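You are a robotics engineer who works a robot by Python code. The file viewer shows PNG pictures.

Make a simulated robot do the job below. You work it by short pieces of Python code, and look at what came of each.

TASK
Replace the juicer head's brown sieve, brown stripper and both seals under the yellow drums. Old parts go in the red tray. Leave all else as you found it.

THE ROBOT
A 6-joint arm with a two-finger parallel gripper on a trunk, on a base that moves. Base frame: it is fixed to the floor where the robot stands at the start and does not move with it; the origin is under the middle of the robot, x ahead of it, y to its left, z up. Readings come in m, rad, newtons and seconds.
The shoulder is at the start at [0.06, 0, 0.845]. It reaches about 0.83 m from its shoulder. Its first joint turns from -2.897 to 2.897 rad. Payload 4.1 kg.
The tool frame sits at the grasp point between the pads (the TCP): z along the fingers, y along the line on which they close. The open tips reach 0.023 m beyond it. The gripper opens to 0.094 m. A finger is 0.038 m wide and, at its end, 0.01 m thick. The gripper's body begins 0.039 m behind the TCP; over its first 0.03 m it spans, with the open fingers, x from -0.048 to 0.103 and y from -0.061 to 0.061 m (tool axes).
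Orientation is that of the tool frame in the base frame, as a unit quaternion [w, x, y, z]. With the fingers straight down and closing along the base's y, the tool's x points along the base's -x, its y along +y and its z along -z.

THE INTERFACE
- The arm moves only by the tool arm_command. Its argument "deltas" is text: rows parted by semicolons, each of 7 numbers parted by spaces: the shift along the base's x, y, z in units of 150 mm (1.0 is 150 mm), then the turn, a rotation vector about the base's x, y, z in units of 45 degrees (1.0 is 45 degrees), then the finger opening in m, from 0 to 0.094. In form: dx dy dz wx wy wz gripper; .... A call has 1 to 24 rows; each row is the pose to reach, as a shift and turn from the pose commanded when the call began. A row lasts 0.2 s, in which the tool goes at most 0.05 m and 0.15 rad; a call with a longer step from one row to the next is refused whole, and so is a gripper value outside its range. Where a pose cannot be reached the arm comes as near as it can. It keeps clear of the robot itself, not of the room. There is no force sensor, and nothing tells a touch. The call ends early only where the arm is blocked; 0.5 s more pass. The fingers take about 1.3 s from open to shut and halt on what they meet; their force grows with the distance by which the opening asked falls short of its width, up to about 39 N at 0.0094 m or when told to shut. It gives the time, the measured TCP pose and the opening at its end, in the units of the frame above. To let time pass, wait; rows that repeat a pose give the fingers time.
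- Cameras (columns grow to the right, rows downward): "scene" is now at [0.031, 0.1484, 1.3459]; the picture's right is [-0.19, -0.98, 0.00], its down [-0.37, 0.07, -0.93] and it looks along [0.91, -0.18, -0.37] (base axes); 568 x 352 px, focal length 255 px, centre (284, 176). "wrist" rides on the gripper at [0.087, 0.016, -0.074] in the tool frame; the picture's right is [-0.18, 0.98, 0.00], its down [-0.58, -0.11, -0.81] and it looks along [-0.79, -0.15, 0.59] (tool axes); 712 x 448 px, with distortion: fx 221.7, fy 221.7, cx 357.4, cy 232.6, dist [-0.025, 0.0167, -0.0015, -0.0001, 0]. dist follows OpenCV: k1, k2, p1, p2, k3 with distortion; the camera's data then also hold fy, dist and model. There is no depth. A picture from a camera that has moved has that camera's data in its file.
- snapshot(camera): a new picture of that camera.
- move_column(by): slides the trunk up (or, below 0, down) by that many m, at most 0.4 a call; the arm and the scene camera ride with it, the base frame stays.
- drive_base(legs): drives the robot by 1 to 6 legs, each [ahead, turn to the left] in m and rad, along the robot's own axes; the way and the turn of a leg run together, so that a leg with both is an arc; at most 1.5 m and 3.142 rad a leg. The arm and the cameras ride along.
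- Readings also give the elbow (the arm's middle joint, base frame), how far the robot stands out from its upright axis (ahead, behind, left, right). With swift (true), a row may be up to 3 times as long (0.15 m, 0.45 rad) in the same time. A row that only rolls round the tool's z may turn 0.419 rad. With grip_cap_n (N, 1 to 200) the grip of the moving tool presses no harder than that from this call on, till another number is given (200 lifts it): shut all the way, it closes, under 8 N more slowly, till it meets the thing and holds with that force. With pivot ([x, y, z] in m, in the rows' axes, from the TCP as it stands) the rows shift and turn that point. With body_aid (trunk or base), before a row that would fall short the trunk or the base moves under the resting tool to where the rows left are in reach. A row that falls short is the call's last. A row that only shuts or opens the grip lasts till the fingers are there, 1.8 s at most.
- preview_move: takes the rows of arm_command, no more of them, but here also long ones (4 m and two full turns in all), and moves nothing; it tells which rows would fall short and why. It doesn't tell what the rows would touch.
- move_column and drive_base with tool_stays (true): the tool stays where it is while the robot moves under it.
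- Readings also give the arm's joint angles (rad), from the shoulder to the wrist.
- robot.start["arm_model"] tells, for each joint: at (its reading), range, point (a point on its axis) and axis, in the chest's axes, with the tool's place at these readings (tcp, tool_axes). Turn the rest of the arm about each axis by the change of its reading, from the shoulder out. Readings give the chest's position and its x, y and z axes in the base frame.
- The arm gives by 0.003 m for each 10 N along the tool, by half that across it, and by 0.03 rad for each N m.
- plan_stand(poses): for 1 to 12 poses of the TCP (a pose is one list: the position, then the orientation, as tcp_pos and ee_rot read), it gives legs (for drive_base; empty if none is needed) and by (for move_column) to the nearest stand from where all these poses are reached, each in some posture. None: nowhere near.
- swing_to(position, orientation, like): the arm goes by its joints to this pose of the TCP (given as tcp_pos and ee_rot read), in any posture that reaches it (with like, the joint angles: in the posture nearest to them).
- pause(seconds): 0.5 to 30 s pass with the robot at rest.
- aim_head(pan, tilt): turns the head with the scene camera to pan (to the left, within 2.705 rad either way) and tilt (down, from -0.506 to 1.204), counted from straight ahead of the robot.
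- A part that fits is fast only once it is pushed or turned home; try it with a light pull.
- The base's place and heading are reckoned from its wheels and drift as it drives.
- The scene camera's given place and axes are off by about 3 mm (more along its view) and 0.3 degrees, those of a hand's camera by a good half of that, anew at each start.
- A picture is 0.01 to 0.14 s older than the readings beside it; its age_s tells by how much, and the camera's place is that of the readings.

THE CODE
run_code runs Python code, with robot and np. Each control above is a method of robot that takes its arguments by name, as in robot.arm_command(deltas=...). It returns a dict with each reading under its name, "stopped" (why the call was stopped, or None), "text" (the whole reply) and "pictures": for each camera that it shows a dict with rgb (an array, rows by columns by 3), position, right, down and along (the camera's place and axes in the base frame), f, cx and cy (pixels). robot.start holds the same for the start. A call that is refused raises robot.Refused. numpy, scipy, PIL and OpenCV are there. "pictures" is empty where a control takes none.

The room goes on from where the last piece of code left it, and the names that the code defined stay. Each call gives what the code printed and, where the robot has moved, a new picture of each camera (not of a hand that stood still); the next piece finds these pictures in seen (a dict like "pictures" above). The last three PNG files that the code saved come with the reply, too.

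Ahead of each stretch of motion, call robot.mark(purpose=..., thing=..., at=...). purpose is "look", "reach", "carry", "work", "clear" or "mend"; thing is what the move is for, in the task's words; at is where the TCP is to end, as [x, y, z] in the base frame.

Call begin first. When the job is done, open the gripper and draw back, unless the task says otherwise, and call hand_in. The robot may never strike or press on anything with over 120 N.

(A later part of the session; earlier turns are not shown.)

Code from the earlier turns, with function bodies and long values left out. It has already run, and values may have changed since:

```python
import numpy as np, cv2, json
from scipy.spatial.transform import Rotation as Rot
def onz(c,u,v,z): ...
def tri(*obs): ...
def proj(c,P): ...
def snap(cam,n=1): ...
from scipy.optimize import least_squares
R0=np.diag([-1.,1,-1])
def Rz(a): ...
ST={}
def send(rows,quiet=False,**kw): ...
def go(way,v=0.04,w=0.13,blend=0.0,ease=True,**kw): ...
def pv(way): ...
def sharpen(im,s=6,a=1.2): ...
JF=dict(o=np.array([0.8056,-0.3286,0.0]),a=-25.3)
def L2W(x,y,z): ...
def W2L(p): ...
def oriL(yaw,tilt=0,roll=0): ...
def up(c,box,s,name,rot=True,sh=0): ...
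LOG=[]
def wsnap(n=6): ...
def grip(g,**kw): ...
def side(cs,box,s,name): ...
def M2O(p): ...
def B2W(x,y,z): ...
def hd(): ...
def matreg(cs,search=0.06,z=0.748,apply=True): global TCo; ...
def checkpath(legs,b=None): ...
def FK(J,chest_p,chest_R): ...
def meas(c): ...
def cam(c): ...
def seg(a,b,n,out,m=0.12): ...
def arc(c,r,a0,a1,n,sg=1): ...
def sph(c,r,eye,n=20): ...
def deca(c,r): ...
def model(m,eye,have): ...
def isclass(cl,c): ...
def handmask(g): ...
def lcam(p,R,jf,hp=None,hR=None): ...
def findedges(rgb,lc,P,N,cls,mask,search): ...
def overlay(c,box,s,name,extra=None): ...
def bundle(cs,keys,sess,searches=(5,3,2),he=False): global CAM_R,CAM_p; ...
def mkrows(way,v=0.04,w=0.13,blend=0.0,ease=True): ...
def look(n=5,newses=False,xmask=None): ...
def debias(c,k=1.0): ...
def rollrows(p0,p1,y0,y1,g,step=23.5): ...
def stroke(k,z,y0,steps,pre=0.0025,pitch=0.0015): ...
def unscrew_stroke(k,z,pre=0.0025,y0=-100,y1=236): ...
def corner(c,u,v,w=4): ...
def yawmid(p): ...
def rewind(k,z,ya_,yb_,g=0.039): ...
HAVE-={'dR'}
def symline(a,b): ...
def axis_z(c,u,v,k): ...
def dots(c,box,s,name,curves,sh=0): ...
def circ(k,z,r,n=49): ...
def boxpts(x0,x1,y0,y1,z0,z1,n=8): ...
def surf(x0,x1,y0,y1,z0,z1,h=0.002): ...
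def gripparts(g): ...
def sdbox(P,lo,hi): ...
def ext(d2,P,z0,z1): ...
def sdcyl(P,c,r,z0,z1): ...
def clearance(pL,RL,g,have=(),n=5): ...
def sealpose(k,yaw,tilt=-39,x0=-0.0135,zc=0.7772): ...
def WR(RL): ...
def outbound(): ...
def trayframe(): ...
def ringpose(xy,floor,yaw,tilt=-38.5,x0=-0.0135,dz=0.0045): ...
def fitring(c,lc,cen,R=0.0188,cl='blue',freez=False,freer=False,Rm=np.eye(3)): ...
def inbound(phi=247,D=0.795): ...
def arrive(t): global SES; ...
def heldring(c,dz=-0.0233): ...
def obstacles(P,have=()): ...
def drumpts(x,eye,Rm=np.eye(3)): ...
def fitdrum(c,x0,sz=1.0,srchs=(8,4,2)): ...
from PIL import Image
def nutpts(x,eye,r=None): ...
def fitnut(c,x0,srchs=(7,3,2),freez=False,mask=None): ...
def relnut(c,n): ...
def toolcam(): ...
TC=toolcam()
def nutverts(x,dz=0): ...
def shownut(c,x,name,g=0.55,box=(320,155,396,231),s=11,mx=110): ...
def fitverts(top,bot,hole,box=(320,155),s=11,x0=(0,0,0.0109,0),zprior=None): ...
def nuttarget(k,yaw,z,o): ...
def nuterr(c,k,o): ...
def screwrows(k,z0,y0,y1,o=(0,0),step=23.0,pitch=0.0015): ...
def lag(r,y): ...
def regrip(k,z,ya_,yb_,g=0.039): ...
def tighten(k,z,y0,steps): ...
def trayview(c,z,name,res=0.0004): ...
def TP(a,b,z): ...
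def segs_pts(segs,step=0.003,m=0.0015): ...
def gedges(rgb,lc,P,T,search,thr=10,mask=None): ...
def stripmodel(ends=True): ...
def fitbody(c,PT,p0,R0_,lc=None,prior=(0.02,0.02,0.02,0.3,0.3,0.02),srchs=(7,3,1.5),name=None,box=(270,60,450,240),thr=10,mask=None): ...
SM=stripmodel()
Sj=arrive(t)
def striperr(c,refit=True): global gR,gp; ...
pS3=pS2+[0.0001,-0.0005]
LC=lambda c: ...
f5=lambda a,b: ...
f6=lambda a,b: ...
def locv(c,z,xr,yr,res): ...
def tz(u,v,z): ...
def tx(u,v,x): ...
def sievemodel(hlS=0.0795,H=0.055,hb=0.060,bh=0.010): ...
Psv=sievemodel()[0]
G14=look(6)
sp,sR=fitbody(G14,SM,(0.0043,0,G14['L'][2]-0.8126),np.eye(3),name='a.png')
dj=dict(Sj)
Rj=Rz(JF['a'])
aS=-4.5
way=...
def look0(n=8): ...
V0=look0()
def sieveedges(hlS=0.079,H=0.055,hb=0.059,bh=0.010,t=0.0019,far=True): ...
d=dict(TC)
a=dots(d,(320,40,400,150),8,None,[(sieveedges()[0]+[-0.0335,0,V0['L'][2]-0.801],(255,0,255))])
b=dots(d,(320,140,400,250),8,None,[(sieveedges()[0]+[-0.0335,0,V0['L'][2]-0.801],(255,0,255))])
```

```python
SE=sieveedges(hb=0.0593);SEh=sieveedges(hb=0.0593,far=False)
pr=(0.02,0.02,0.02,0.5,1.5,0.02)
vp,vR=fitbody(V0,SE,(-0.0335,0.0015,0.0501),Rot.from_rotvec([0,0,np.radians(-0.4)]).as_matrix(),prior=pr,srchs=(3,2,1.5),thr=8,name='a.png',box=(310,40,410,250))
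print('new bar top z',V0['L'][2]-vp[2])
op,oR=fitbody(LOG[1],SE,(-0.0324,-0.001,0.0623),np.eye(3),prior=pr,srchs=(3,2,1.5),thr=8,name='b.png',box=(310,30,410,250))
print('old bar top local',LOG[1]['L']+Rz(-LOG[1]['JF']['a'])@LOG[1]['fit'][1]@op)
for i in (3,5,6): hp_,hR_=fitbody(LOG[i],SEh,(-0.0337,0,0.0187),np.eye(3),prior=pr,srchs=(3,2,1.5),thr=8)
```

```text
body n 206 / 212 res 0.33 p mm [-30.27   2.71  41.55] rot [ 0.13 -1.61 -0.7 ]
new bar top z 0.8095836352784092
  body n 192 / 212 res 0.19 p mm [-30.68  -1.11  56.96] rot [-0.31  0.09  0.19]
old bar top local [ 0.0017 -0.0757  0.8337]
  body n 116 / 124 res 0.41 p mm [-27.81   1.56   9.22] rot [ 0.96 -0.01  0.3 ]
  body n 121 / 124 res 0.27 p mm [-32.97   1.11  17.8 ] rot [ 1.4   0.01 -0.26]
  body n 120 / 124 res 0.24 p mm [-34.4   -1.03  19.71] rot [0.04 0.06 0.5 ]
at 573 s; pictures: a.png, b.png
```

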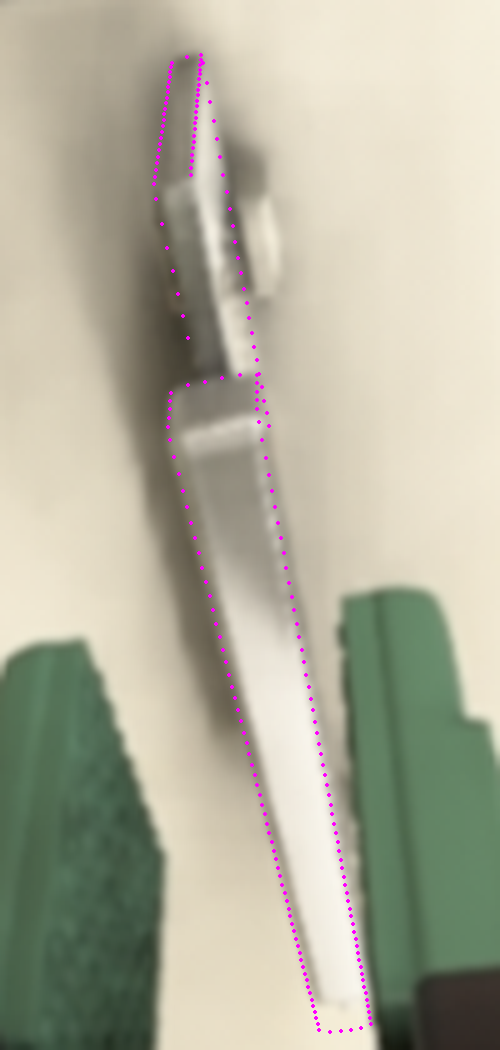

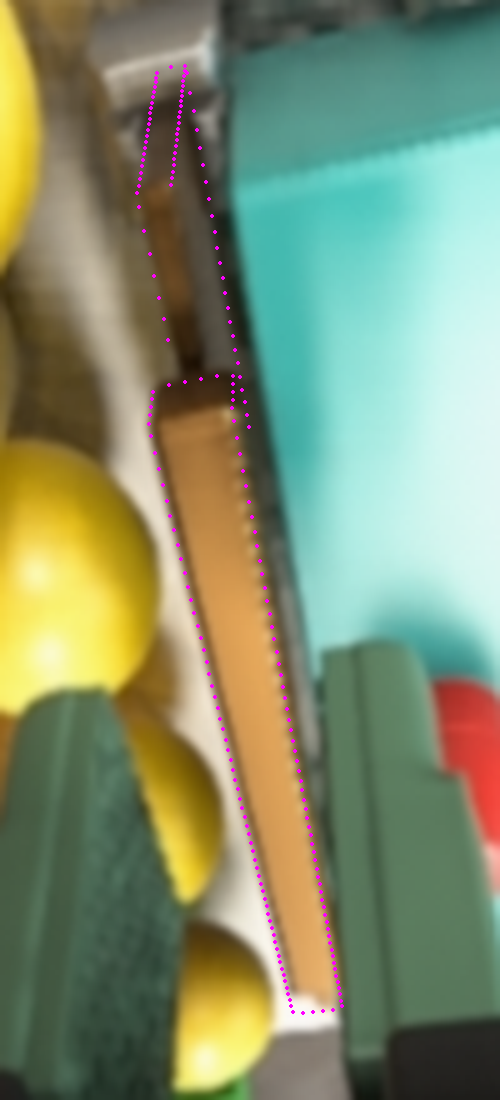

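```python
up(LOG[1],(320,40,400,150),9,'a.png',sh=0.5);up(LOG[1],(330,150,410,255),9,'b.png',sh=0.5);up(LOG[2],(320,60,400,190),8,'c.png',sh=0.5)
```

```text
at 573 s; pictures: a.png, b.png, c.png
```

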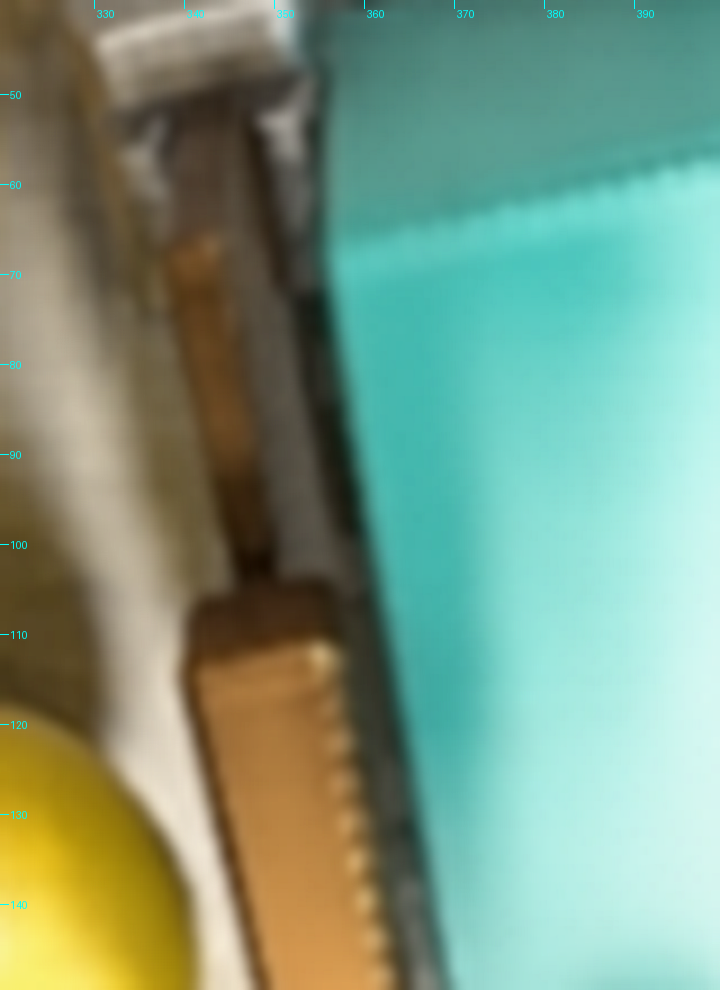

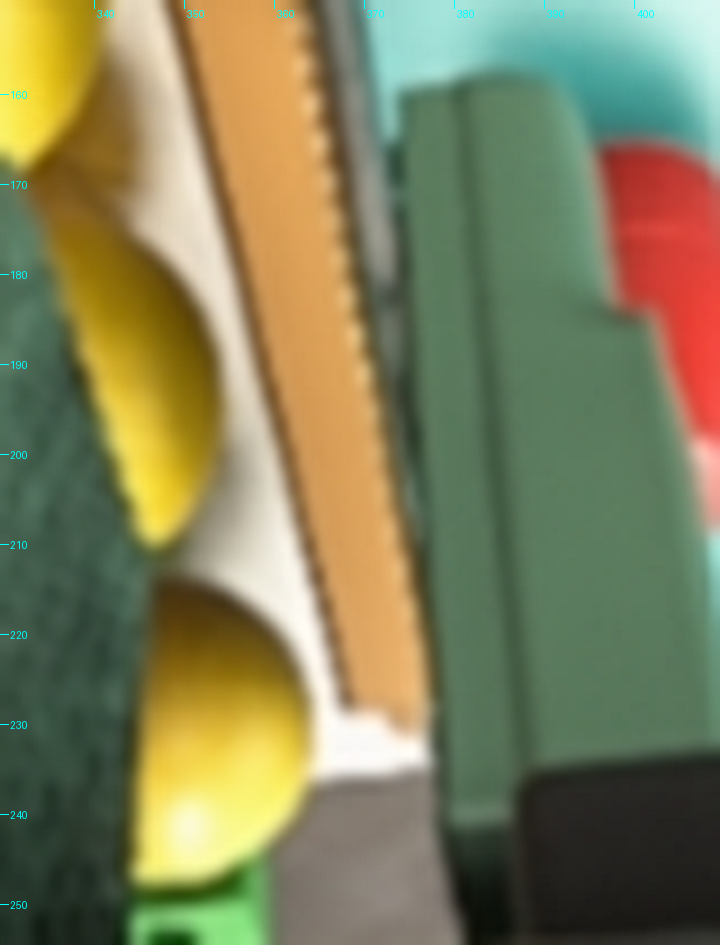

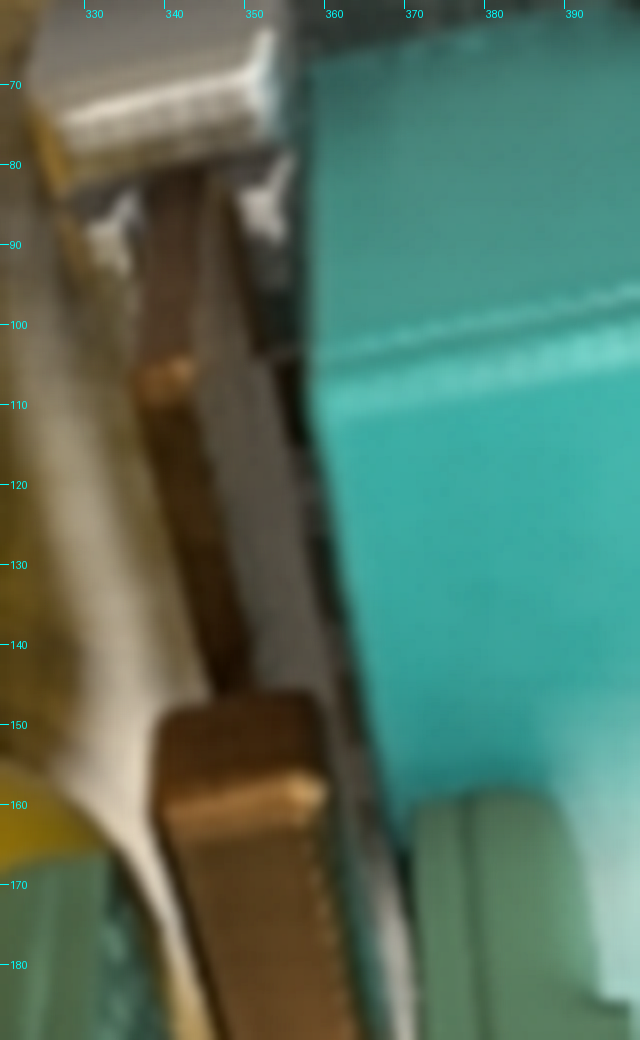

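```python
px=lambda a,b,o,s:(o[0]+a/s-0.5,o[1]+b/s-0.5)
l1,l2=LC(LOG[1]),LC(LOG[2])
F1=[px(193,240,(320,40),9),px(262,587,(320,40),9),px(265,648,(320,40),9)];F2=[px(165,360,(320,60),8),px(238,697,(320,60),8),px(242,782,(320,60),8)]
Fo=[tri((l1,*a),(l2,*b))[0] for a,b in zip(F1,F2)];print(np.round(np.array(Fo)*1000,1))
far=onz(l1,*px(385,712,(330,150),9),Fo[2][2]+0.001);print(far)
# sieve frame: origin at bar-top centre (local 0,-0.0757,0.8284), z down
def toS(p): return np.array([p[0],0,0.8284-p[2]])
FS=np.array([toS(p) for p in Fo]+[toS(far),[0.079,0,0.055]]);print(np.round(FS*1000,1))
def fitsieve(uv,idx,x0,zw=0.15):
    uv=np.array(uv);x0=np.array(x0,float)
    def pose(x): return x0+x[:3]*1e-3,Rot.from_rotvec(np.radians([x[3],0,x[4]])).as_matrix()
    def f_(x):
        p,R=pose(x);return np.r_[(proj(TC,FS[idx]@R.T+p)-uv).ravel(),x[2]*zw,x[3]*0.3,x[4]*0.1]
    s=least_squares(f_,np.zeros(5));p,R=pose(s.x);print('  sieve p',np.round(p*1000,2),'roll,yaw',np.round(s.x[3:],2),'res',np.round(s.fun[:-3],1));return p,R,s.x[3:]
vp,vR,va=fitsieve([px(230,328,(320,40),9),px(297,687,(320,40),9),px(305,765,(320,40),9),px(432,810,(330,150),9),px(246,100,(320,40),9)],[0,1,2,3,4],(-0.0335,0.0015,0.0501))
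print('bar top z',V0['L'][2]-vp[2])
o6=fitsieve([px(203,138,(320,90),10),px(300,557,(320,90),10),px(300,668,(320,90),10),px(235,700,(320,0),10)],[0,1,2,4],(-0.0337,0,0.0187))
```

```text
[[ 79.1 -75.8 815.6]
 [ 59.  -75.7 818.1]
 [ 59.2 -76.2 827.6]]
[-0.0585 -0.0747  0.8286]
[[ 79.1   0.   12.8]
 [ 59.    0.   10.3]
 [ 59.2   0.    0.8]
 [-58.5   0.   -0.2]
 [ 79.    0.   55. ]]
  sieve p [-33.01   2.19  48.02] roll,yaw [ 0.46 -0.36] res [ 0.1  0.   0.4  0.  -0.6 -0.7  0.   0.4  0.   0.5]
bar top z 0.803116991674483
  sieve p [-33.63   1.19  18.57] roll,yaw [ 0.33 -0.83] res [ 0.  -0.1  0.2  0.2 -0.2 -0.1 -0.   0.1]
at 573 s; pictures: none, as the robot has not moved
```

```python
p,R=V0['fit'];tg=p+R@np.array([0.0006,0.0017,0.0290]);print(W2L(tg))
ST['p']=ST['p']+0.5*(p-ST['p'])
yV=175.95
r=go([(tg+[0,0,0.014],oriL(yV),0.022),(tg+[0,0,0.003],oriL(yV),0.020)],v=0.008,quiet=True,ease=False)
r=go([(tg,oriL(yV),0.020)],v=0.0015)
V1=look0()
up(V1,(320,60,400,190),8,'a.png',sh=0.5)
```

```text
[-0.2452  0.1376  0.8221]
t 575.5 tcp [ 0.865  -0.1242  0.8219] err mm [ 0.8  0.6 -0.2] rot err deg [-0.08  0.14  0.04] w 0.02 J [-0.295, 1.061, 0.0, 0.813, 0.002, 1.271, -1.363] chest z 0.9436
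  TCP local mm [-245.   138.8  822.3] cmd [-245.2  137.6  822.1] [176.05  -0.05   0.18] w 0.02
at 576 s; pictures: scene, wrist, a.png
```

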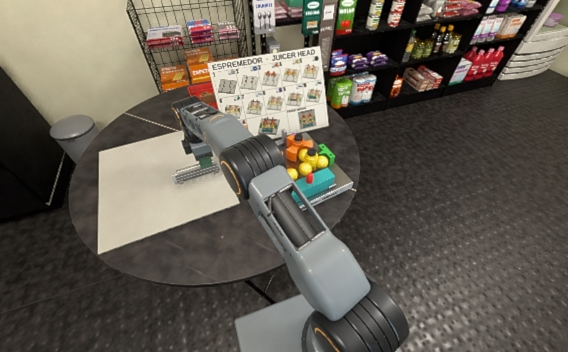

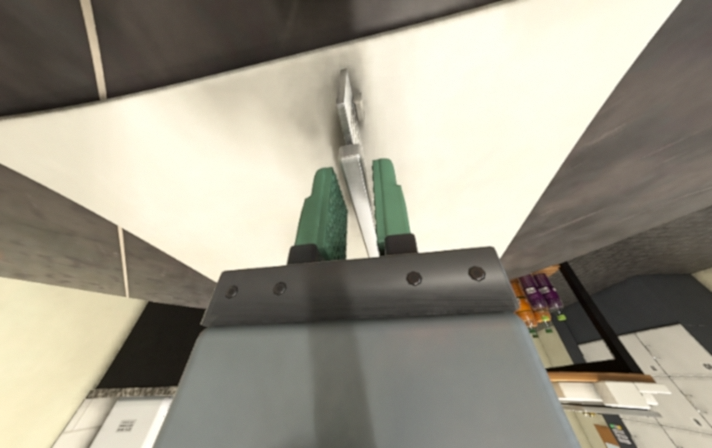

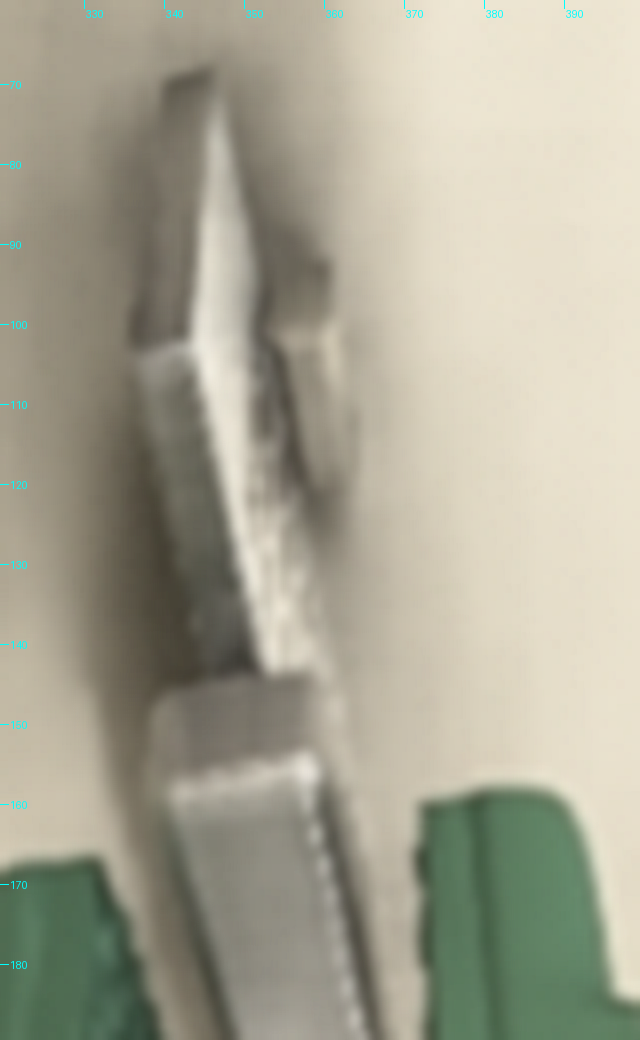

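```python
o_=(320,60)
vp,vR,va=fitsieve([px(165,347,o_,8),px(236,677,o_,8),px(243,762,o_,8),px(188,72,o_,8)],[0,1,2,4],(-0.0337,0,0.0190))
if 0.0182<vp[2]<0.0200:
    r=grip(0.0)
    robot.mark(purpose='carry',thing='new grey sieve',at=[float(x) for x in L2W(0.0335,-0.0757,0.848)])
    r=go([(ST['p']+[0,0,0.03],None,0.0)],v=0.008)
    V2=look0()
    up(V2,(320,60,400,190),8,'a.png',sh=0.5)
```

```text
sieve p [-33.71   0.74  19.73] roll,yaw [ 0.5  -0.44] res [-0.  -0.7  0.6  0.2 -0.6  0.2 -0.   0.5]
t 576.3 tcp [ 0.8646 -0.1254  0.8226] err mm [ 0.4 -0.6  0.5] rot err deg [-0.08  0.14  0.04] w 0.0112 J [-0.293, 1.059, 0.0, 0.819, 0.002, 1.267, -1.365] chest z 0.9436
t 577.7 tcp [ 0.8645 -0.1244  0.8529] err mm [0.3 0.4 0.8] rot err deg [-0.22  0.06  0.04] w 0.0112 J [-0.295, 1.033, 0.0, 0.775, 0.0, 1.337, -1.361] chest z 0.9436
  TCP local mm [-245.6  137.8  853. ] cmd [-245.2  137.6  852.1] [176.02   0.04   0.18] w 0.0112
at 578 s; pictures: scene, wrist, a.png
```

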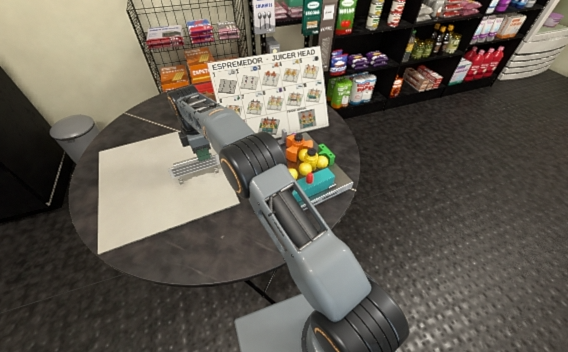

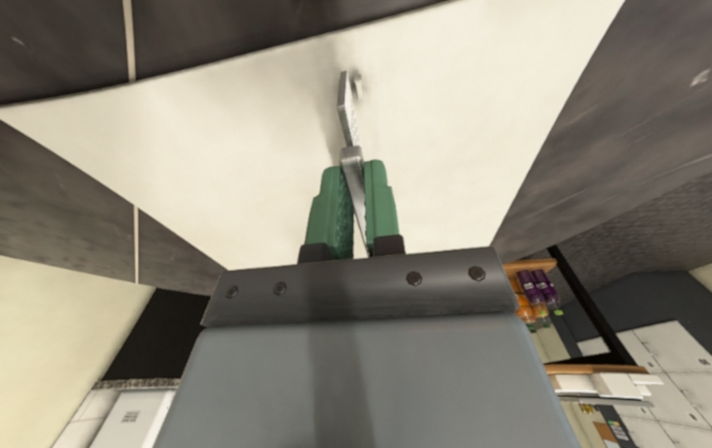

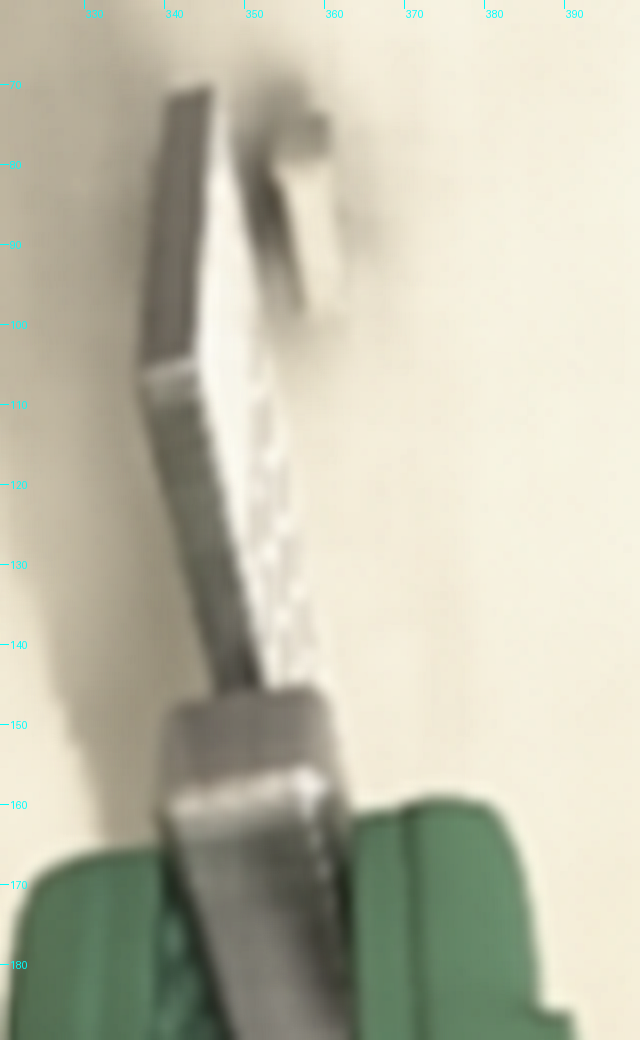

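```python
vp,vR,va=fitsieve([px(168,366,o_,8),px(244,692,o_,8),px(244,781,o_,8),px(190,92,o_,8)],[0,1,2,4],(-0.0337,0,0.0190))
YS=-0.0757
def looks(n=6):
    m=np.zeros((448,712),bool);m[60:280,330:372]=True
    return look(n,xmask=m)
way=[(L2W(-0.24,0.09,0.90),oriL(177),0.0),(L2W(-0.17,-0.05,0.94),oriL(180),0.0),(L2W(0.0342,YS,0.94),oriL(180),0.0),(L2W(0.0342,YS,0.912),oriL(180),0.0)]
r=go(way,v=0.03,blend=0.02)
V3=looks()
up(V3,(310,10,400,190),6,'a.png',sh=0.5)
S6=snap('scene',4);Image.fromarray(S6['rgb']).crop((230,110,370,230)).resize((1120,960),Image.LANCZOS).save('b.png')
```

```text
sieve p [-34.71   1.28  19.39] roll,yaw [ 0.45 -0.9 ] res [-0.1 -0.4  0.2  0.4 -0.1 -0.1  0.1  0.3]
t 581.8 tcp [ 1.0162 -0.4416  0.9113] err mm [-0.3 -0.  -0.7] rot err deg [-0.14 -0.08  0.24] w 0.0112 J [0.293, 0.333, 0.0, 1.768, -0.003, 1.04, -2.021] chest z 0.9436
pts [137] median res px 0.22 pose corr [[0.6, 0.5, 0.0, 0.2, -0.2, 0.1]]
  TCP local mm [ 35.2 -75.7 912.1] cmd [ 34.2 -75.7 912. ] yaw/-tilt/roll [-179.73    0.13    0.05] w 0.0112
at 582 s; pictures: scene, wrist, a.png, b.png
```

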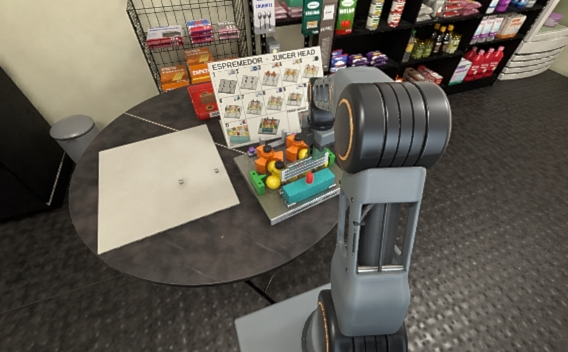

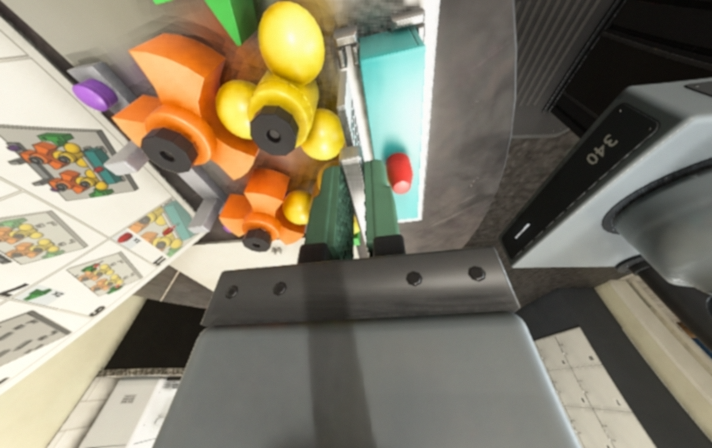

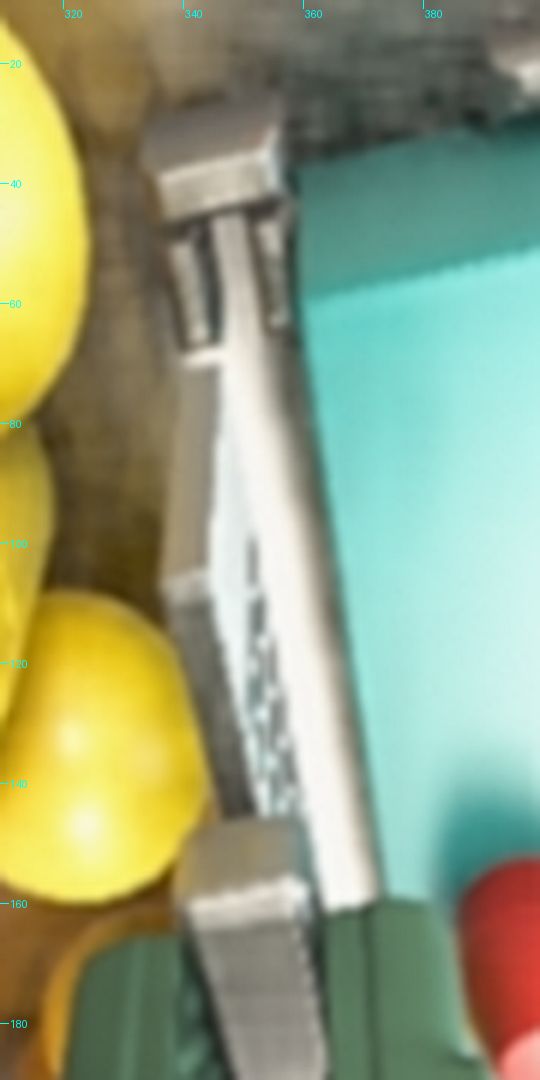

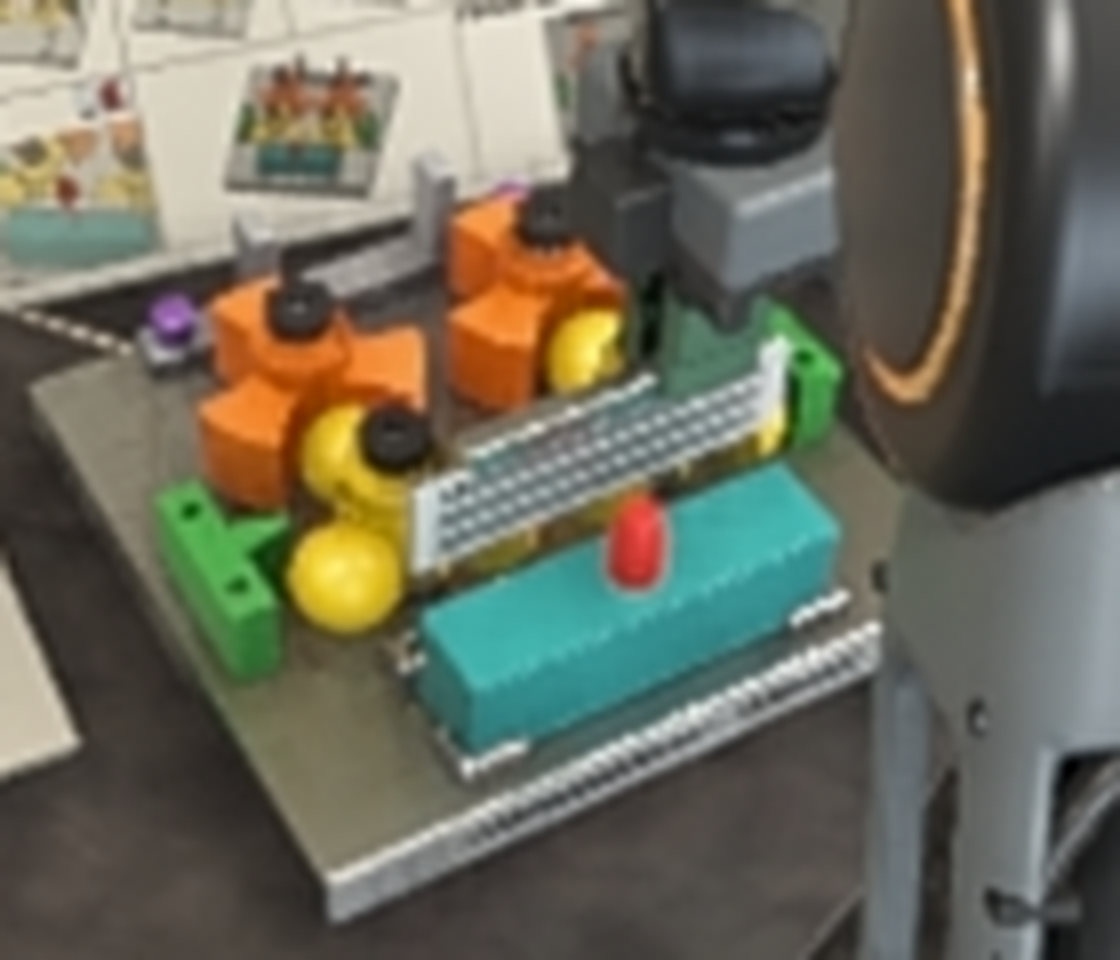

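```python
debias(V3,0.5)
pV=np.array([0.0346,-0.0758])
r=go([(L2W(*pV,0.885),oriL(180),0.0),(L2W(*pV,0.872),oriL(180),0.0)],v=0.008,quiet=True)
V4=looks()
def sieveends(c):
    Rt=Rz(-JF['a'])@c['fit'][1]
    o=np.array([c['L']+Rt@np.array([-0.0346+s_*0.079,0.0,0.0744]) for s_ in (1,-1)])-np.array([[0.079,YS,0],[-0.079,YS,0]])
    print('  ends vs slots (right,left) mm',np.round(o*1000,2).tolist());return o
sieveends(V4)
side([LOG[5],V4],(315,25,385,115),9,'a.png')
```

```text
pts [115] median res px 0.24 pose corr [[0.5, 1.2, 0.5, 0.5, -0.3, -0.1]]
  TCP local mm [ 34.2 -74.6 873.2] cmd [ 34.6 -75.8 872. ] yaw/-tilt/roll [-179.75    0.2     0.04] w 0.0112
  ends vs slots (right,left) mm [[-0.09, 1.27, 798.98], [-0.09, 0.59, 798.42]]
at 584 s; pictures: scene, wrist, a.png
```

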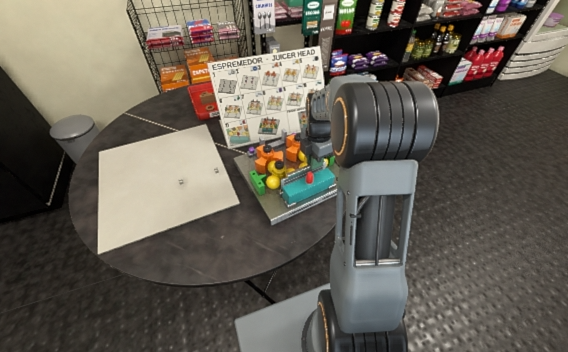

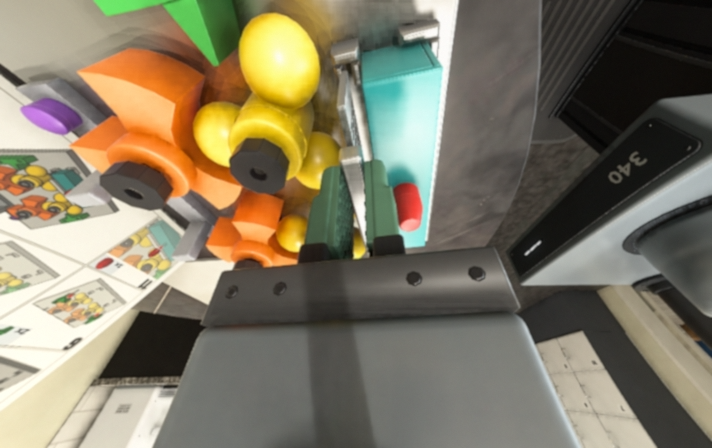

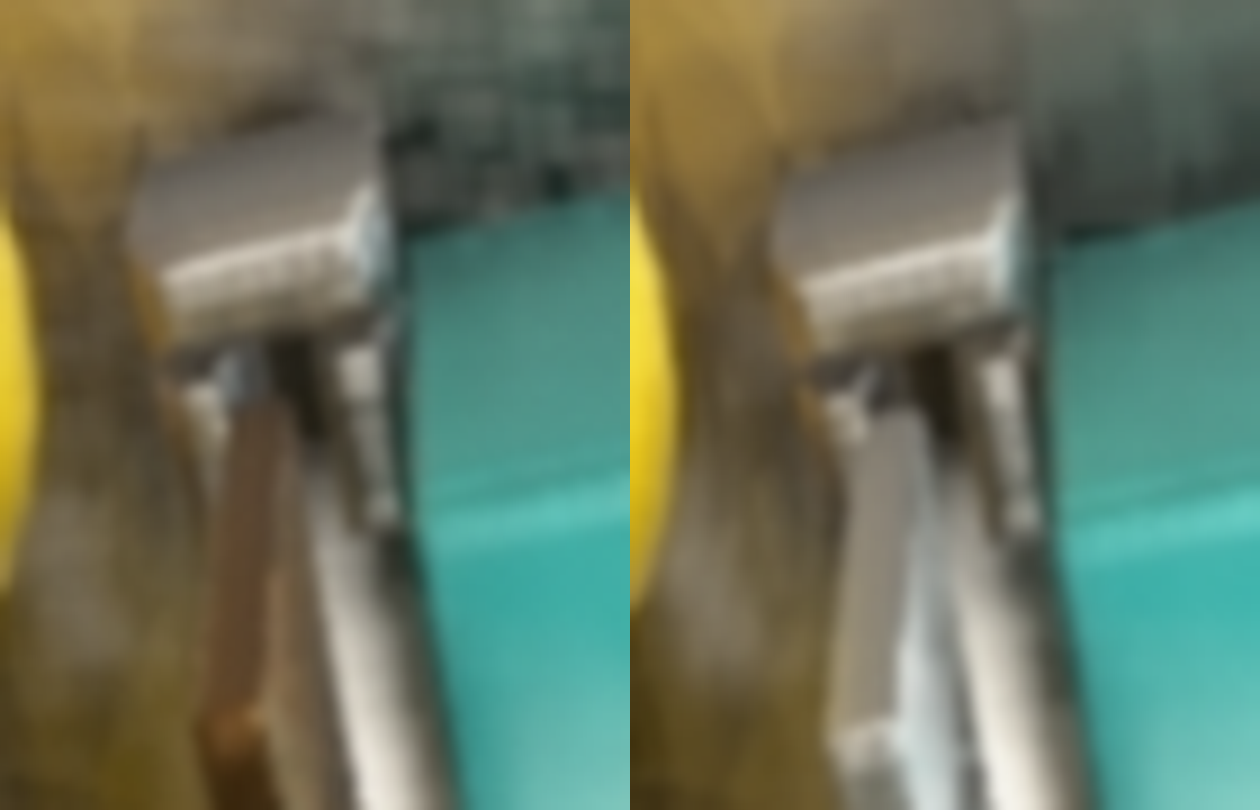

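```python
ST['p']=ST['p']+Rz(JF['a'])@np.array([-0.0001,0.0008,0.0006])
r=go([(L2W(*pV,0.8700),oriL(179.8),0.0),(L2W(*pV,0.8625),oriL(179.8),0.0)],v=0.002)
V5=looks();sieveends(V5)
side([V4,V5],(315,25,385,175),6,'a.png')
```

```text
t 585.3 tcp [ 1.0162 -0.4436  0.8615] err mm [-0.6 -1.8 -1. ] rot err deg [-0.08 -0.33 -0.14] w 0.0112 J [0.291, 0.401, 0.0, 1.831, -0.007, 0.904, -2.009] chest z 0.9436
pts [118] median res px 0.29 pose corr [[-0.5, 1.2, 0.3, 0.5, -0.0, 0.6]]
  TCP local mm [ 33.7 -76.4 862.6] cmd [ 34.6 -75.8 862.5] yaw/-tilt/roll [179.74   0.35  -0.12] w 0.0112
  ends vs slots (right,left) mm [[-0.4, -0.72, 788.43], [-0.39, 0.0, 787.47]]
at 585 s; pictures: scene, wrist, a.png
```

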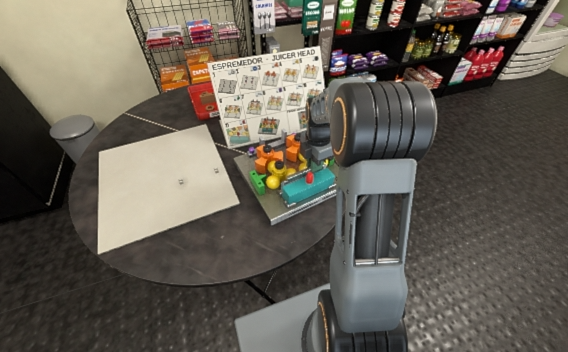

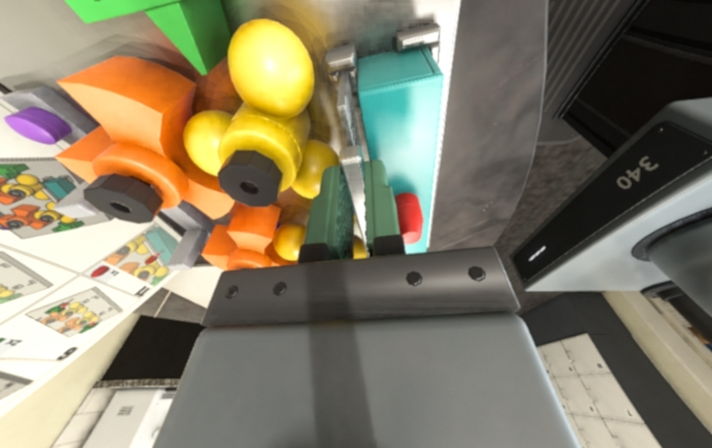

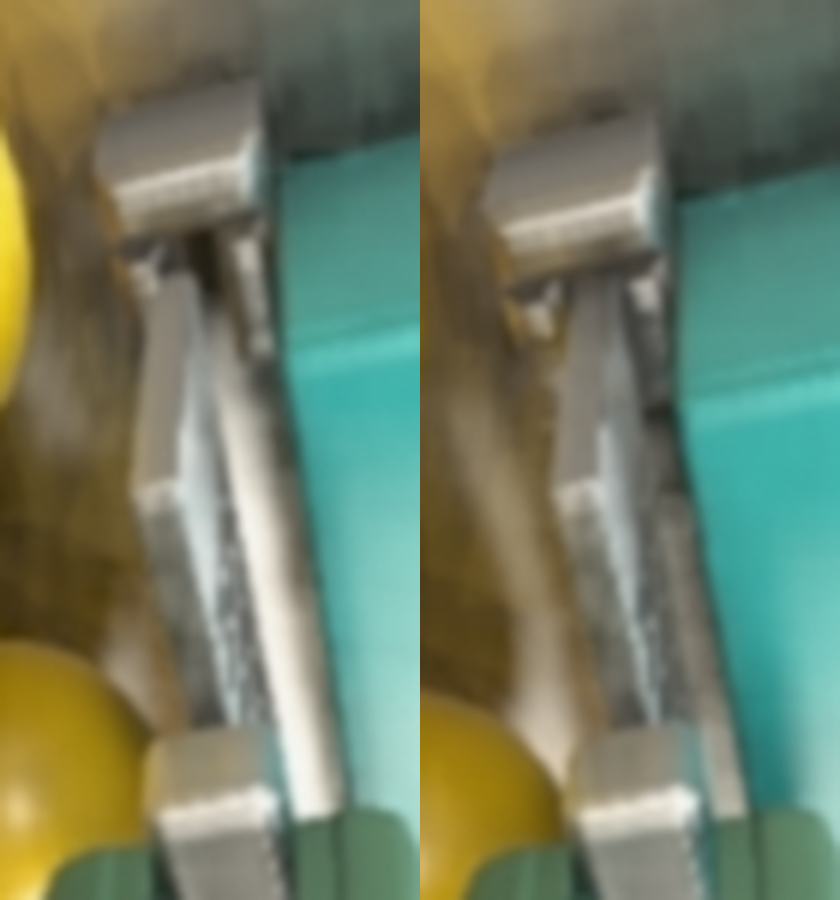

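```python
ST['p']=ST['p']+Rz(JF['a'])@np.array([-0.0003,-0.0003,0])
r=go([(L2W(*pV,0.8478),oriL(179.95),0.0)],v=0.003)
V6=looks();sieveends(V6)
side([LOG[3],V5,V6],(315,45,385,185),6,'a.png')
```

```text
t 586.9 tcp [ 1.0166 -0.4426  0.8482] err mm [-0.2 -0.8  0.4] rot err deg [-0.28 -0.17  0.04] w 0.0112 J [0.291, 0.433, 0.0, 1.833, -0.005, 0.878, -2.012] chest z 0.9436
pts [102] median res px 0.29 pose corr [[0.9, 0.6, -0.1, 0.2, 0.1, -0.3]]
  TCP local mm [ 34.4 -75.4 848.3] cmd [ 34.6 -75.8 847.8] yaw/-tilt/roll [179.91   0.19   0.2 ] w 0.0112
  ends vs slots (right,left) mm [[0.04, 0.01, 774.08], [0.04, 0.26, 773.57]]
at 587 s; pictures: scene, wrist, a.png
```

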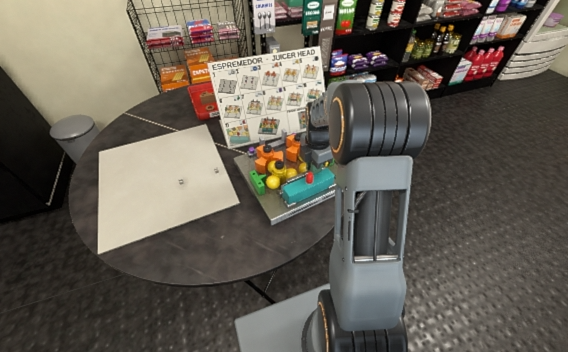

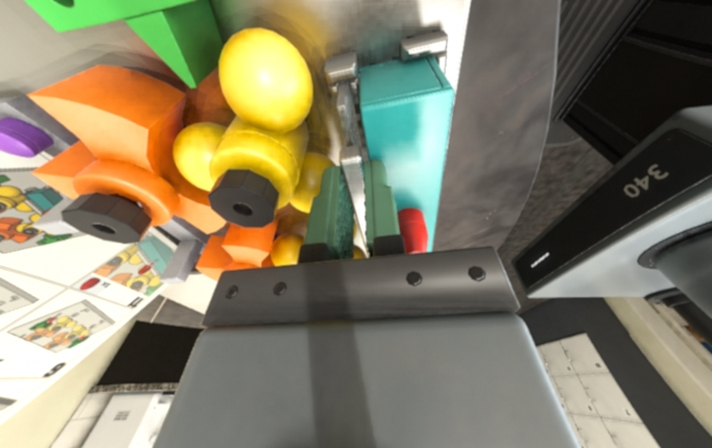

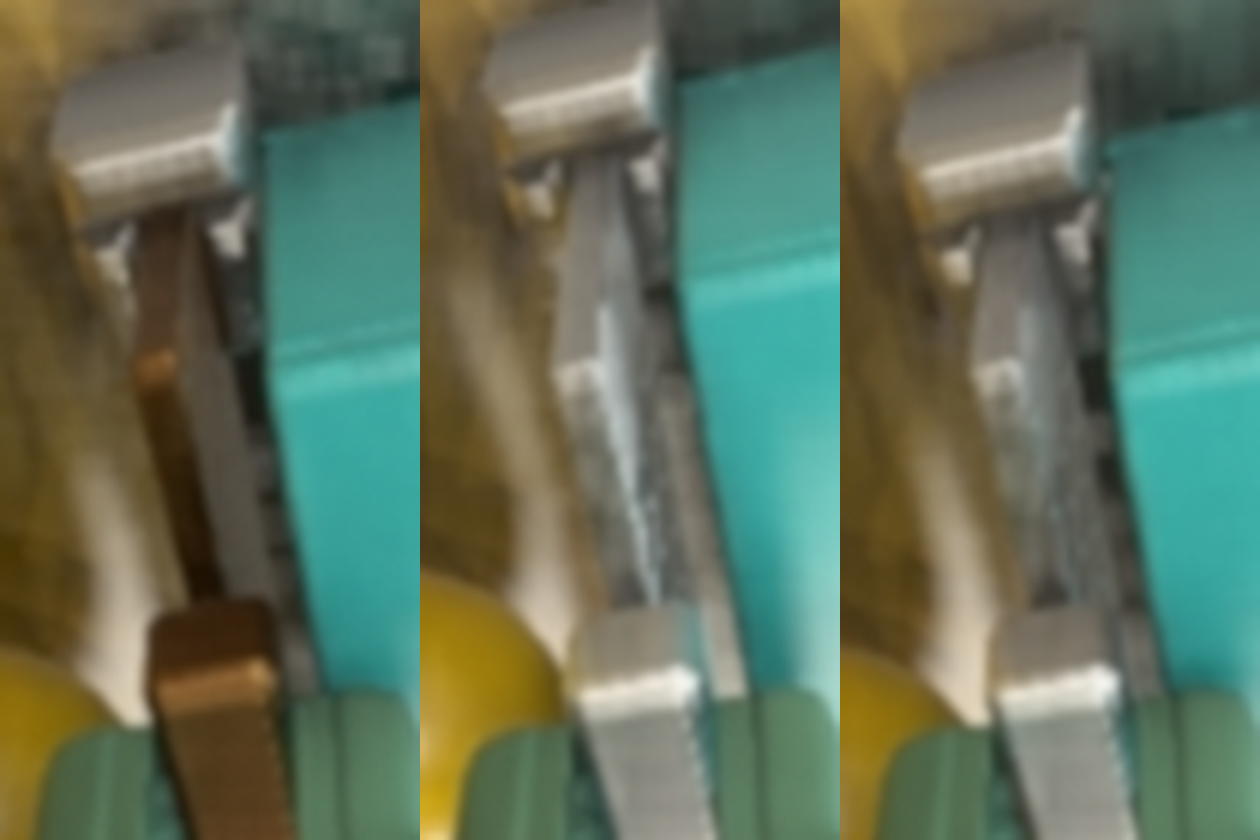

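```python
robot.mark(purpose='work',thing='new grey sieve',at=[float(x) for x in L2W(*pV,0.8478)])
r=go([(L2W(*pV,0.8425),oriL(179.95),0.0)],v=0.002)
V7=looks();sieveends(V7)
side([LOG[3],V6,V7],(315,45,385,185),6,'a.png')
```

```text
t 587.8 tcp [ 1.0176 -0.4413  0.8464] err mm [0.8 0.5 3.9] rot err deg [-0.31  0.19  0.04] w 0.0112 J [0.291, 0.44, 0.0, 1.826, -0.003, 0.881, -2.016] chest z 0.9441
pts [105] median res px 0.28 pose corr [[-0.0, 0.2, 0.7, 0.2, 0.0, -0.7]]
  TCP local mm [ 34.8 -74.9 847.4] cmd [ 34.6 -75.8 842.5] yaw/-tilt/roll [179.99  -0.03   0.34] w 0.0112
  ends vs slots (right,left) mm [[0.16, 0.35, 772.95], [0.16, 0.39, 773.04]]
at 588 s; pictures: scene, wrist, a.png
```

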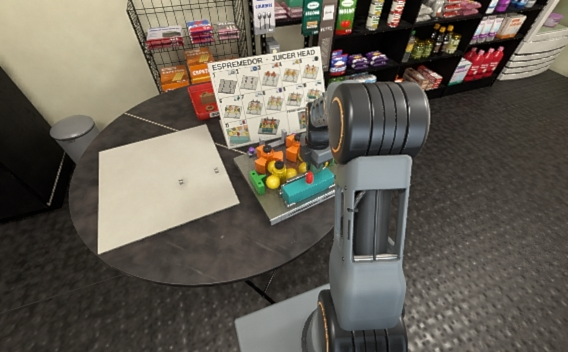

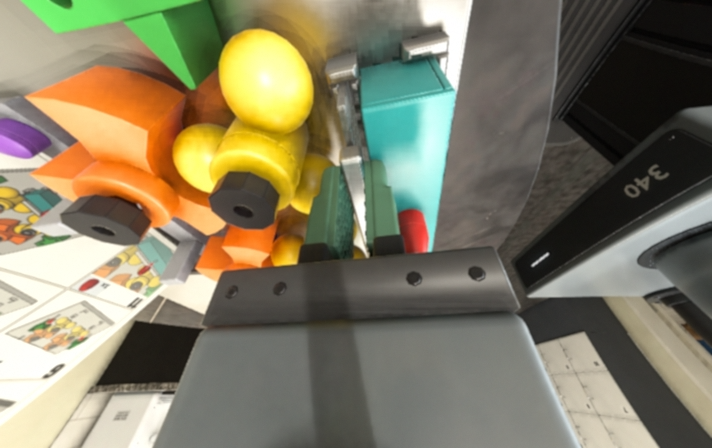

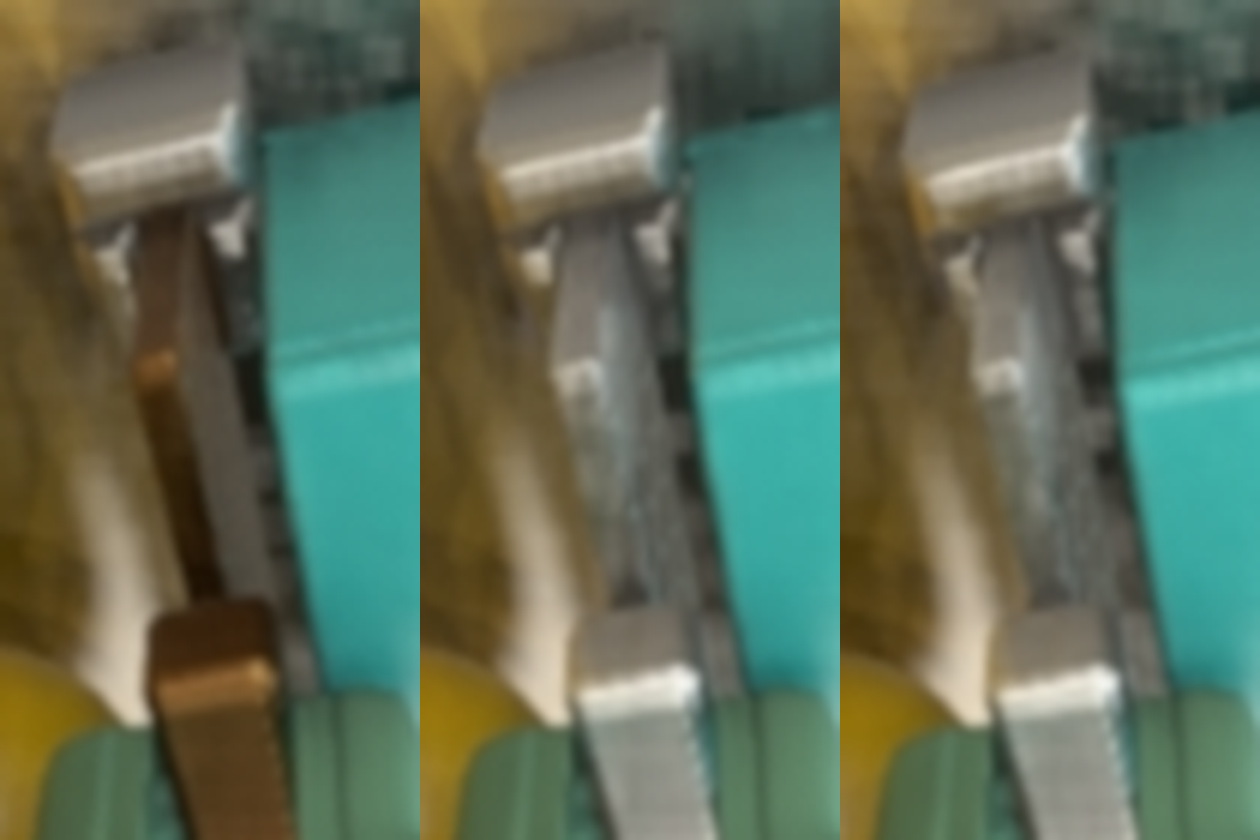

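```python
robot.mark(purpose='clear',thing='new grey sieve',at=[float(x) for x in L2W(0.10,-0.0757,0.975)])
r=send([(L2W(*pV,0.8455),oriL(179.95),0.0),(L2W(*pV,0.8476),oriL(179.95),0.0),(L2W(*pV,0.8476),oriL(179.95),0.019)])
r=go([(L2W(*pV,0.866),oriL(180),0.019),(L2W(0.0324,-0.0767,0.8907),oriL(180),0.0216)],v=0.02)
V8=look(8)
side([LOG[1],V8],(310,25,410,250),4.5,'a.png')
```

```text
t 588.9 tcp [ 1.0169 -0.4417  0.8487] err mm [0.1 0.1 1.1] rot err deg [ 0.08 -0.14  0.04] w 0.0192 J [0.293, 0.431, 0.0, 1.834, -0.003, 0.873, -2.016] chest z 0.9442
t 590.3 tcp [ 1.0133 -0.4405  0.8902] err mm [-1.2  1.1 -0.5] rot err deg [-0.2   0.16 -0.12] w 0.021 J [0.284, 0.365, 0.0, 1.794, -0.003, 0.986, -2.009] chest z 0.9442
pts [136] median res px 0.29 pose corr [[1.2, 0.6, -0.3, 0.2, -0.5, 0.5]]
  TCP local mm [ 31.4 -74.7 889.8] cmd [ 32.4 -76.7 890.7] yaw/-tilt/roll [179.99   0.04   0.25] w 0.021
at 590 s; pictures: scene, wrist, a.png
```

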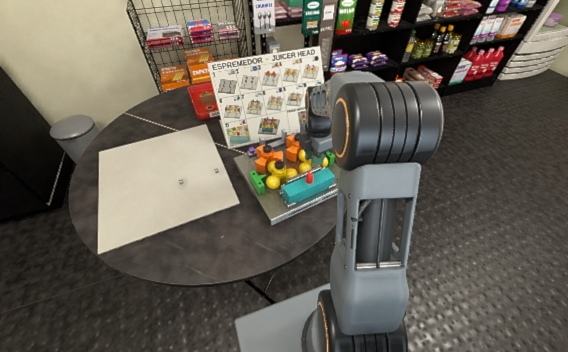

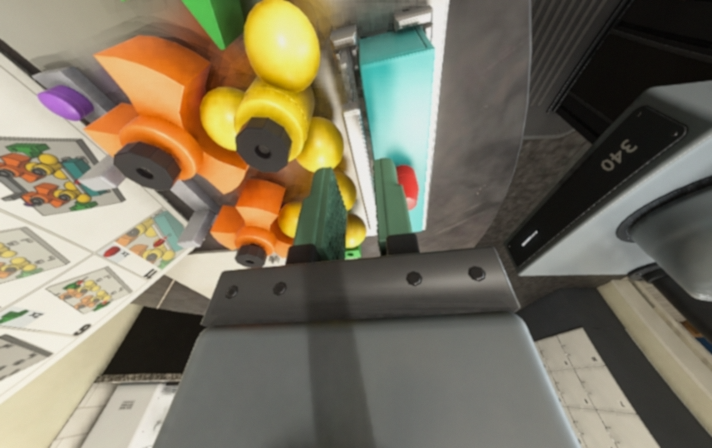

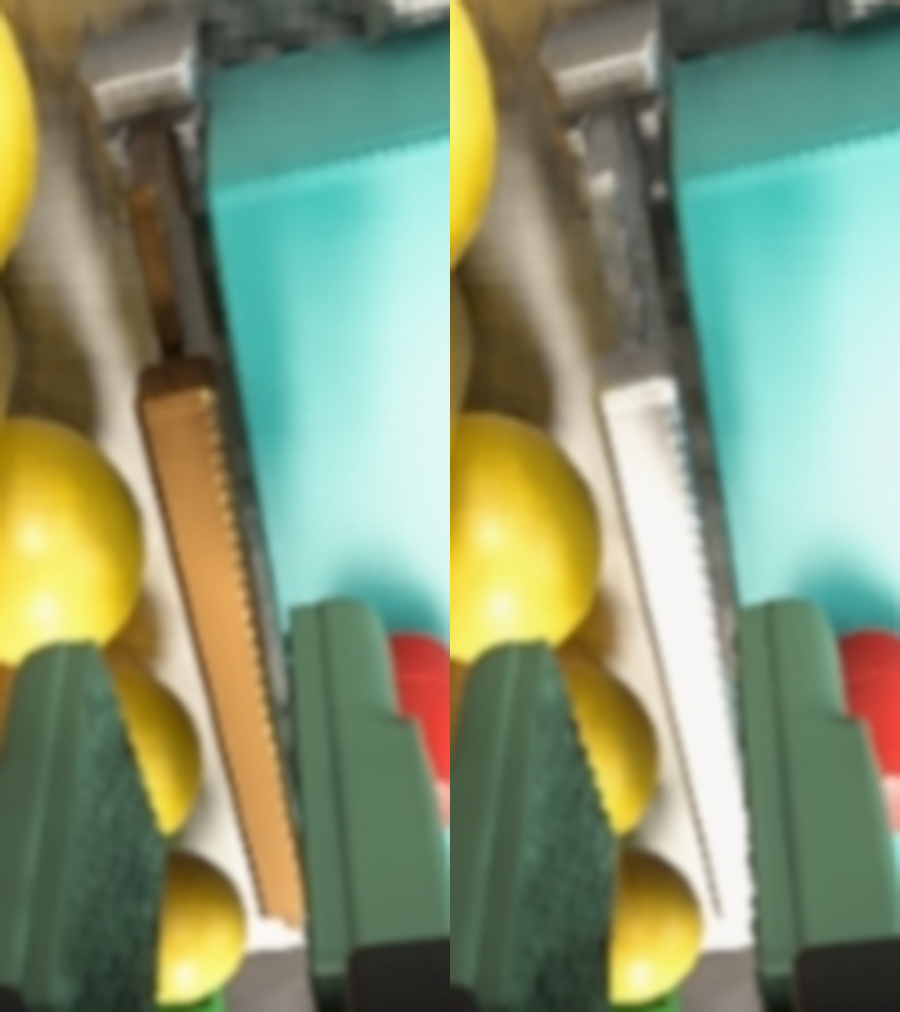

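```python
robot.mark(purpose='clear',thing='juicer head',at=[float(x) for x in L2W(0.20,-0.17,0.99)])
r=go([(L2W(0.05,-0.085,0.95),oriL(180),0.05),(L2W(0.20,-0.17,0.99),oriL(170),0.09)],v=0.035,blend=0.02)
V9=look(8)
up(V9,(170,60,450,270),4.5,'a.png',sh=0.4)
S7=snap('scene',6);Image.fromarray(S7['rgb']).resize((1420,880),Image.LANCZOS).save('b.png')
Image.fromarray(sharpen(np.array(Image.fromarray(S7['rgb']).crop((225,115,365,235)).resize((1120,960),Image.LANCZOS)),8,0.5)).save('c.png')
```

```text
t 592.6 tcp [ 1.1225 -0.5999  0.9883] err mm [ 0.9  0.9 -1.7] rot err deg [ 0.11 -0.04 -0.03] w 0.0896 J [0.709, 0.346, 0.0, 1.511, 0.002, 1.285, -2.258] chest z 0.9442
pts [132] median res px 0.34 pose corr [[-0.1, 0.3, -0.0, -0.1, 0.2, 0.0]]
  TCP local mm [ 200.  -169.   988.6] cmd [ 200. -170.  990.] yaw/-tilt/roll [169.96  -0.06  -0.05] w 0.0896
at 593 s; pictures: scene, wrist, a.png, b.png, c.png
```

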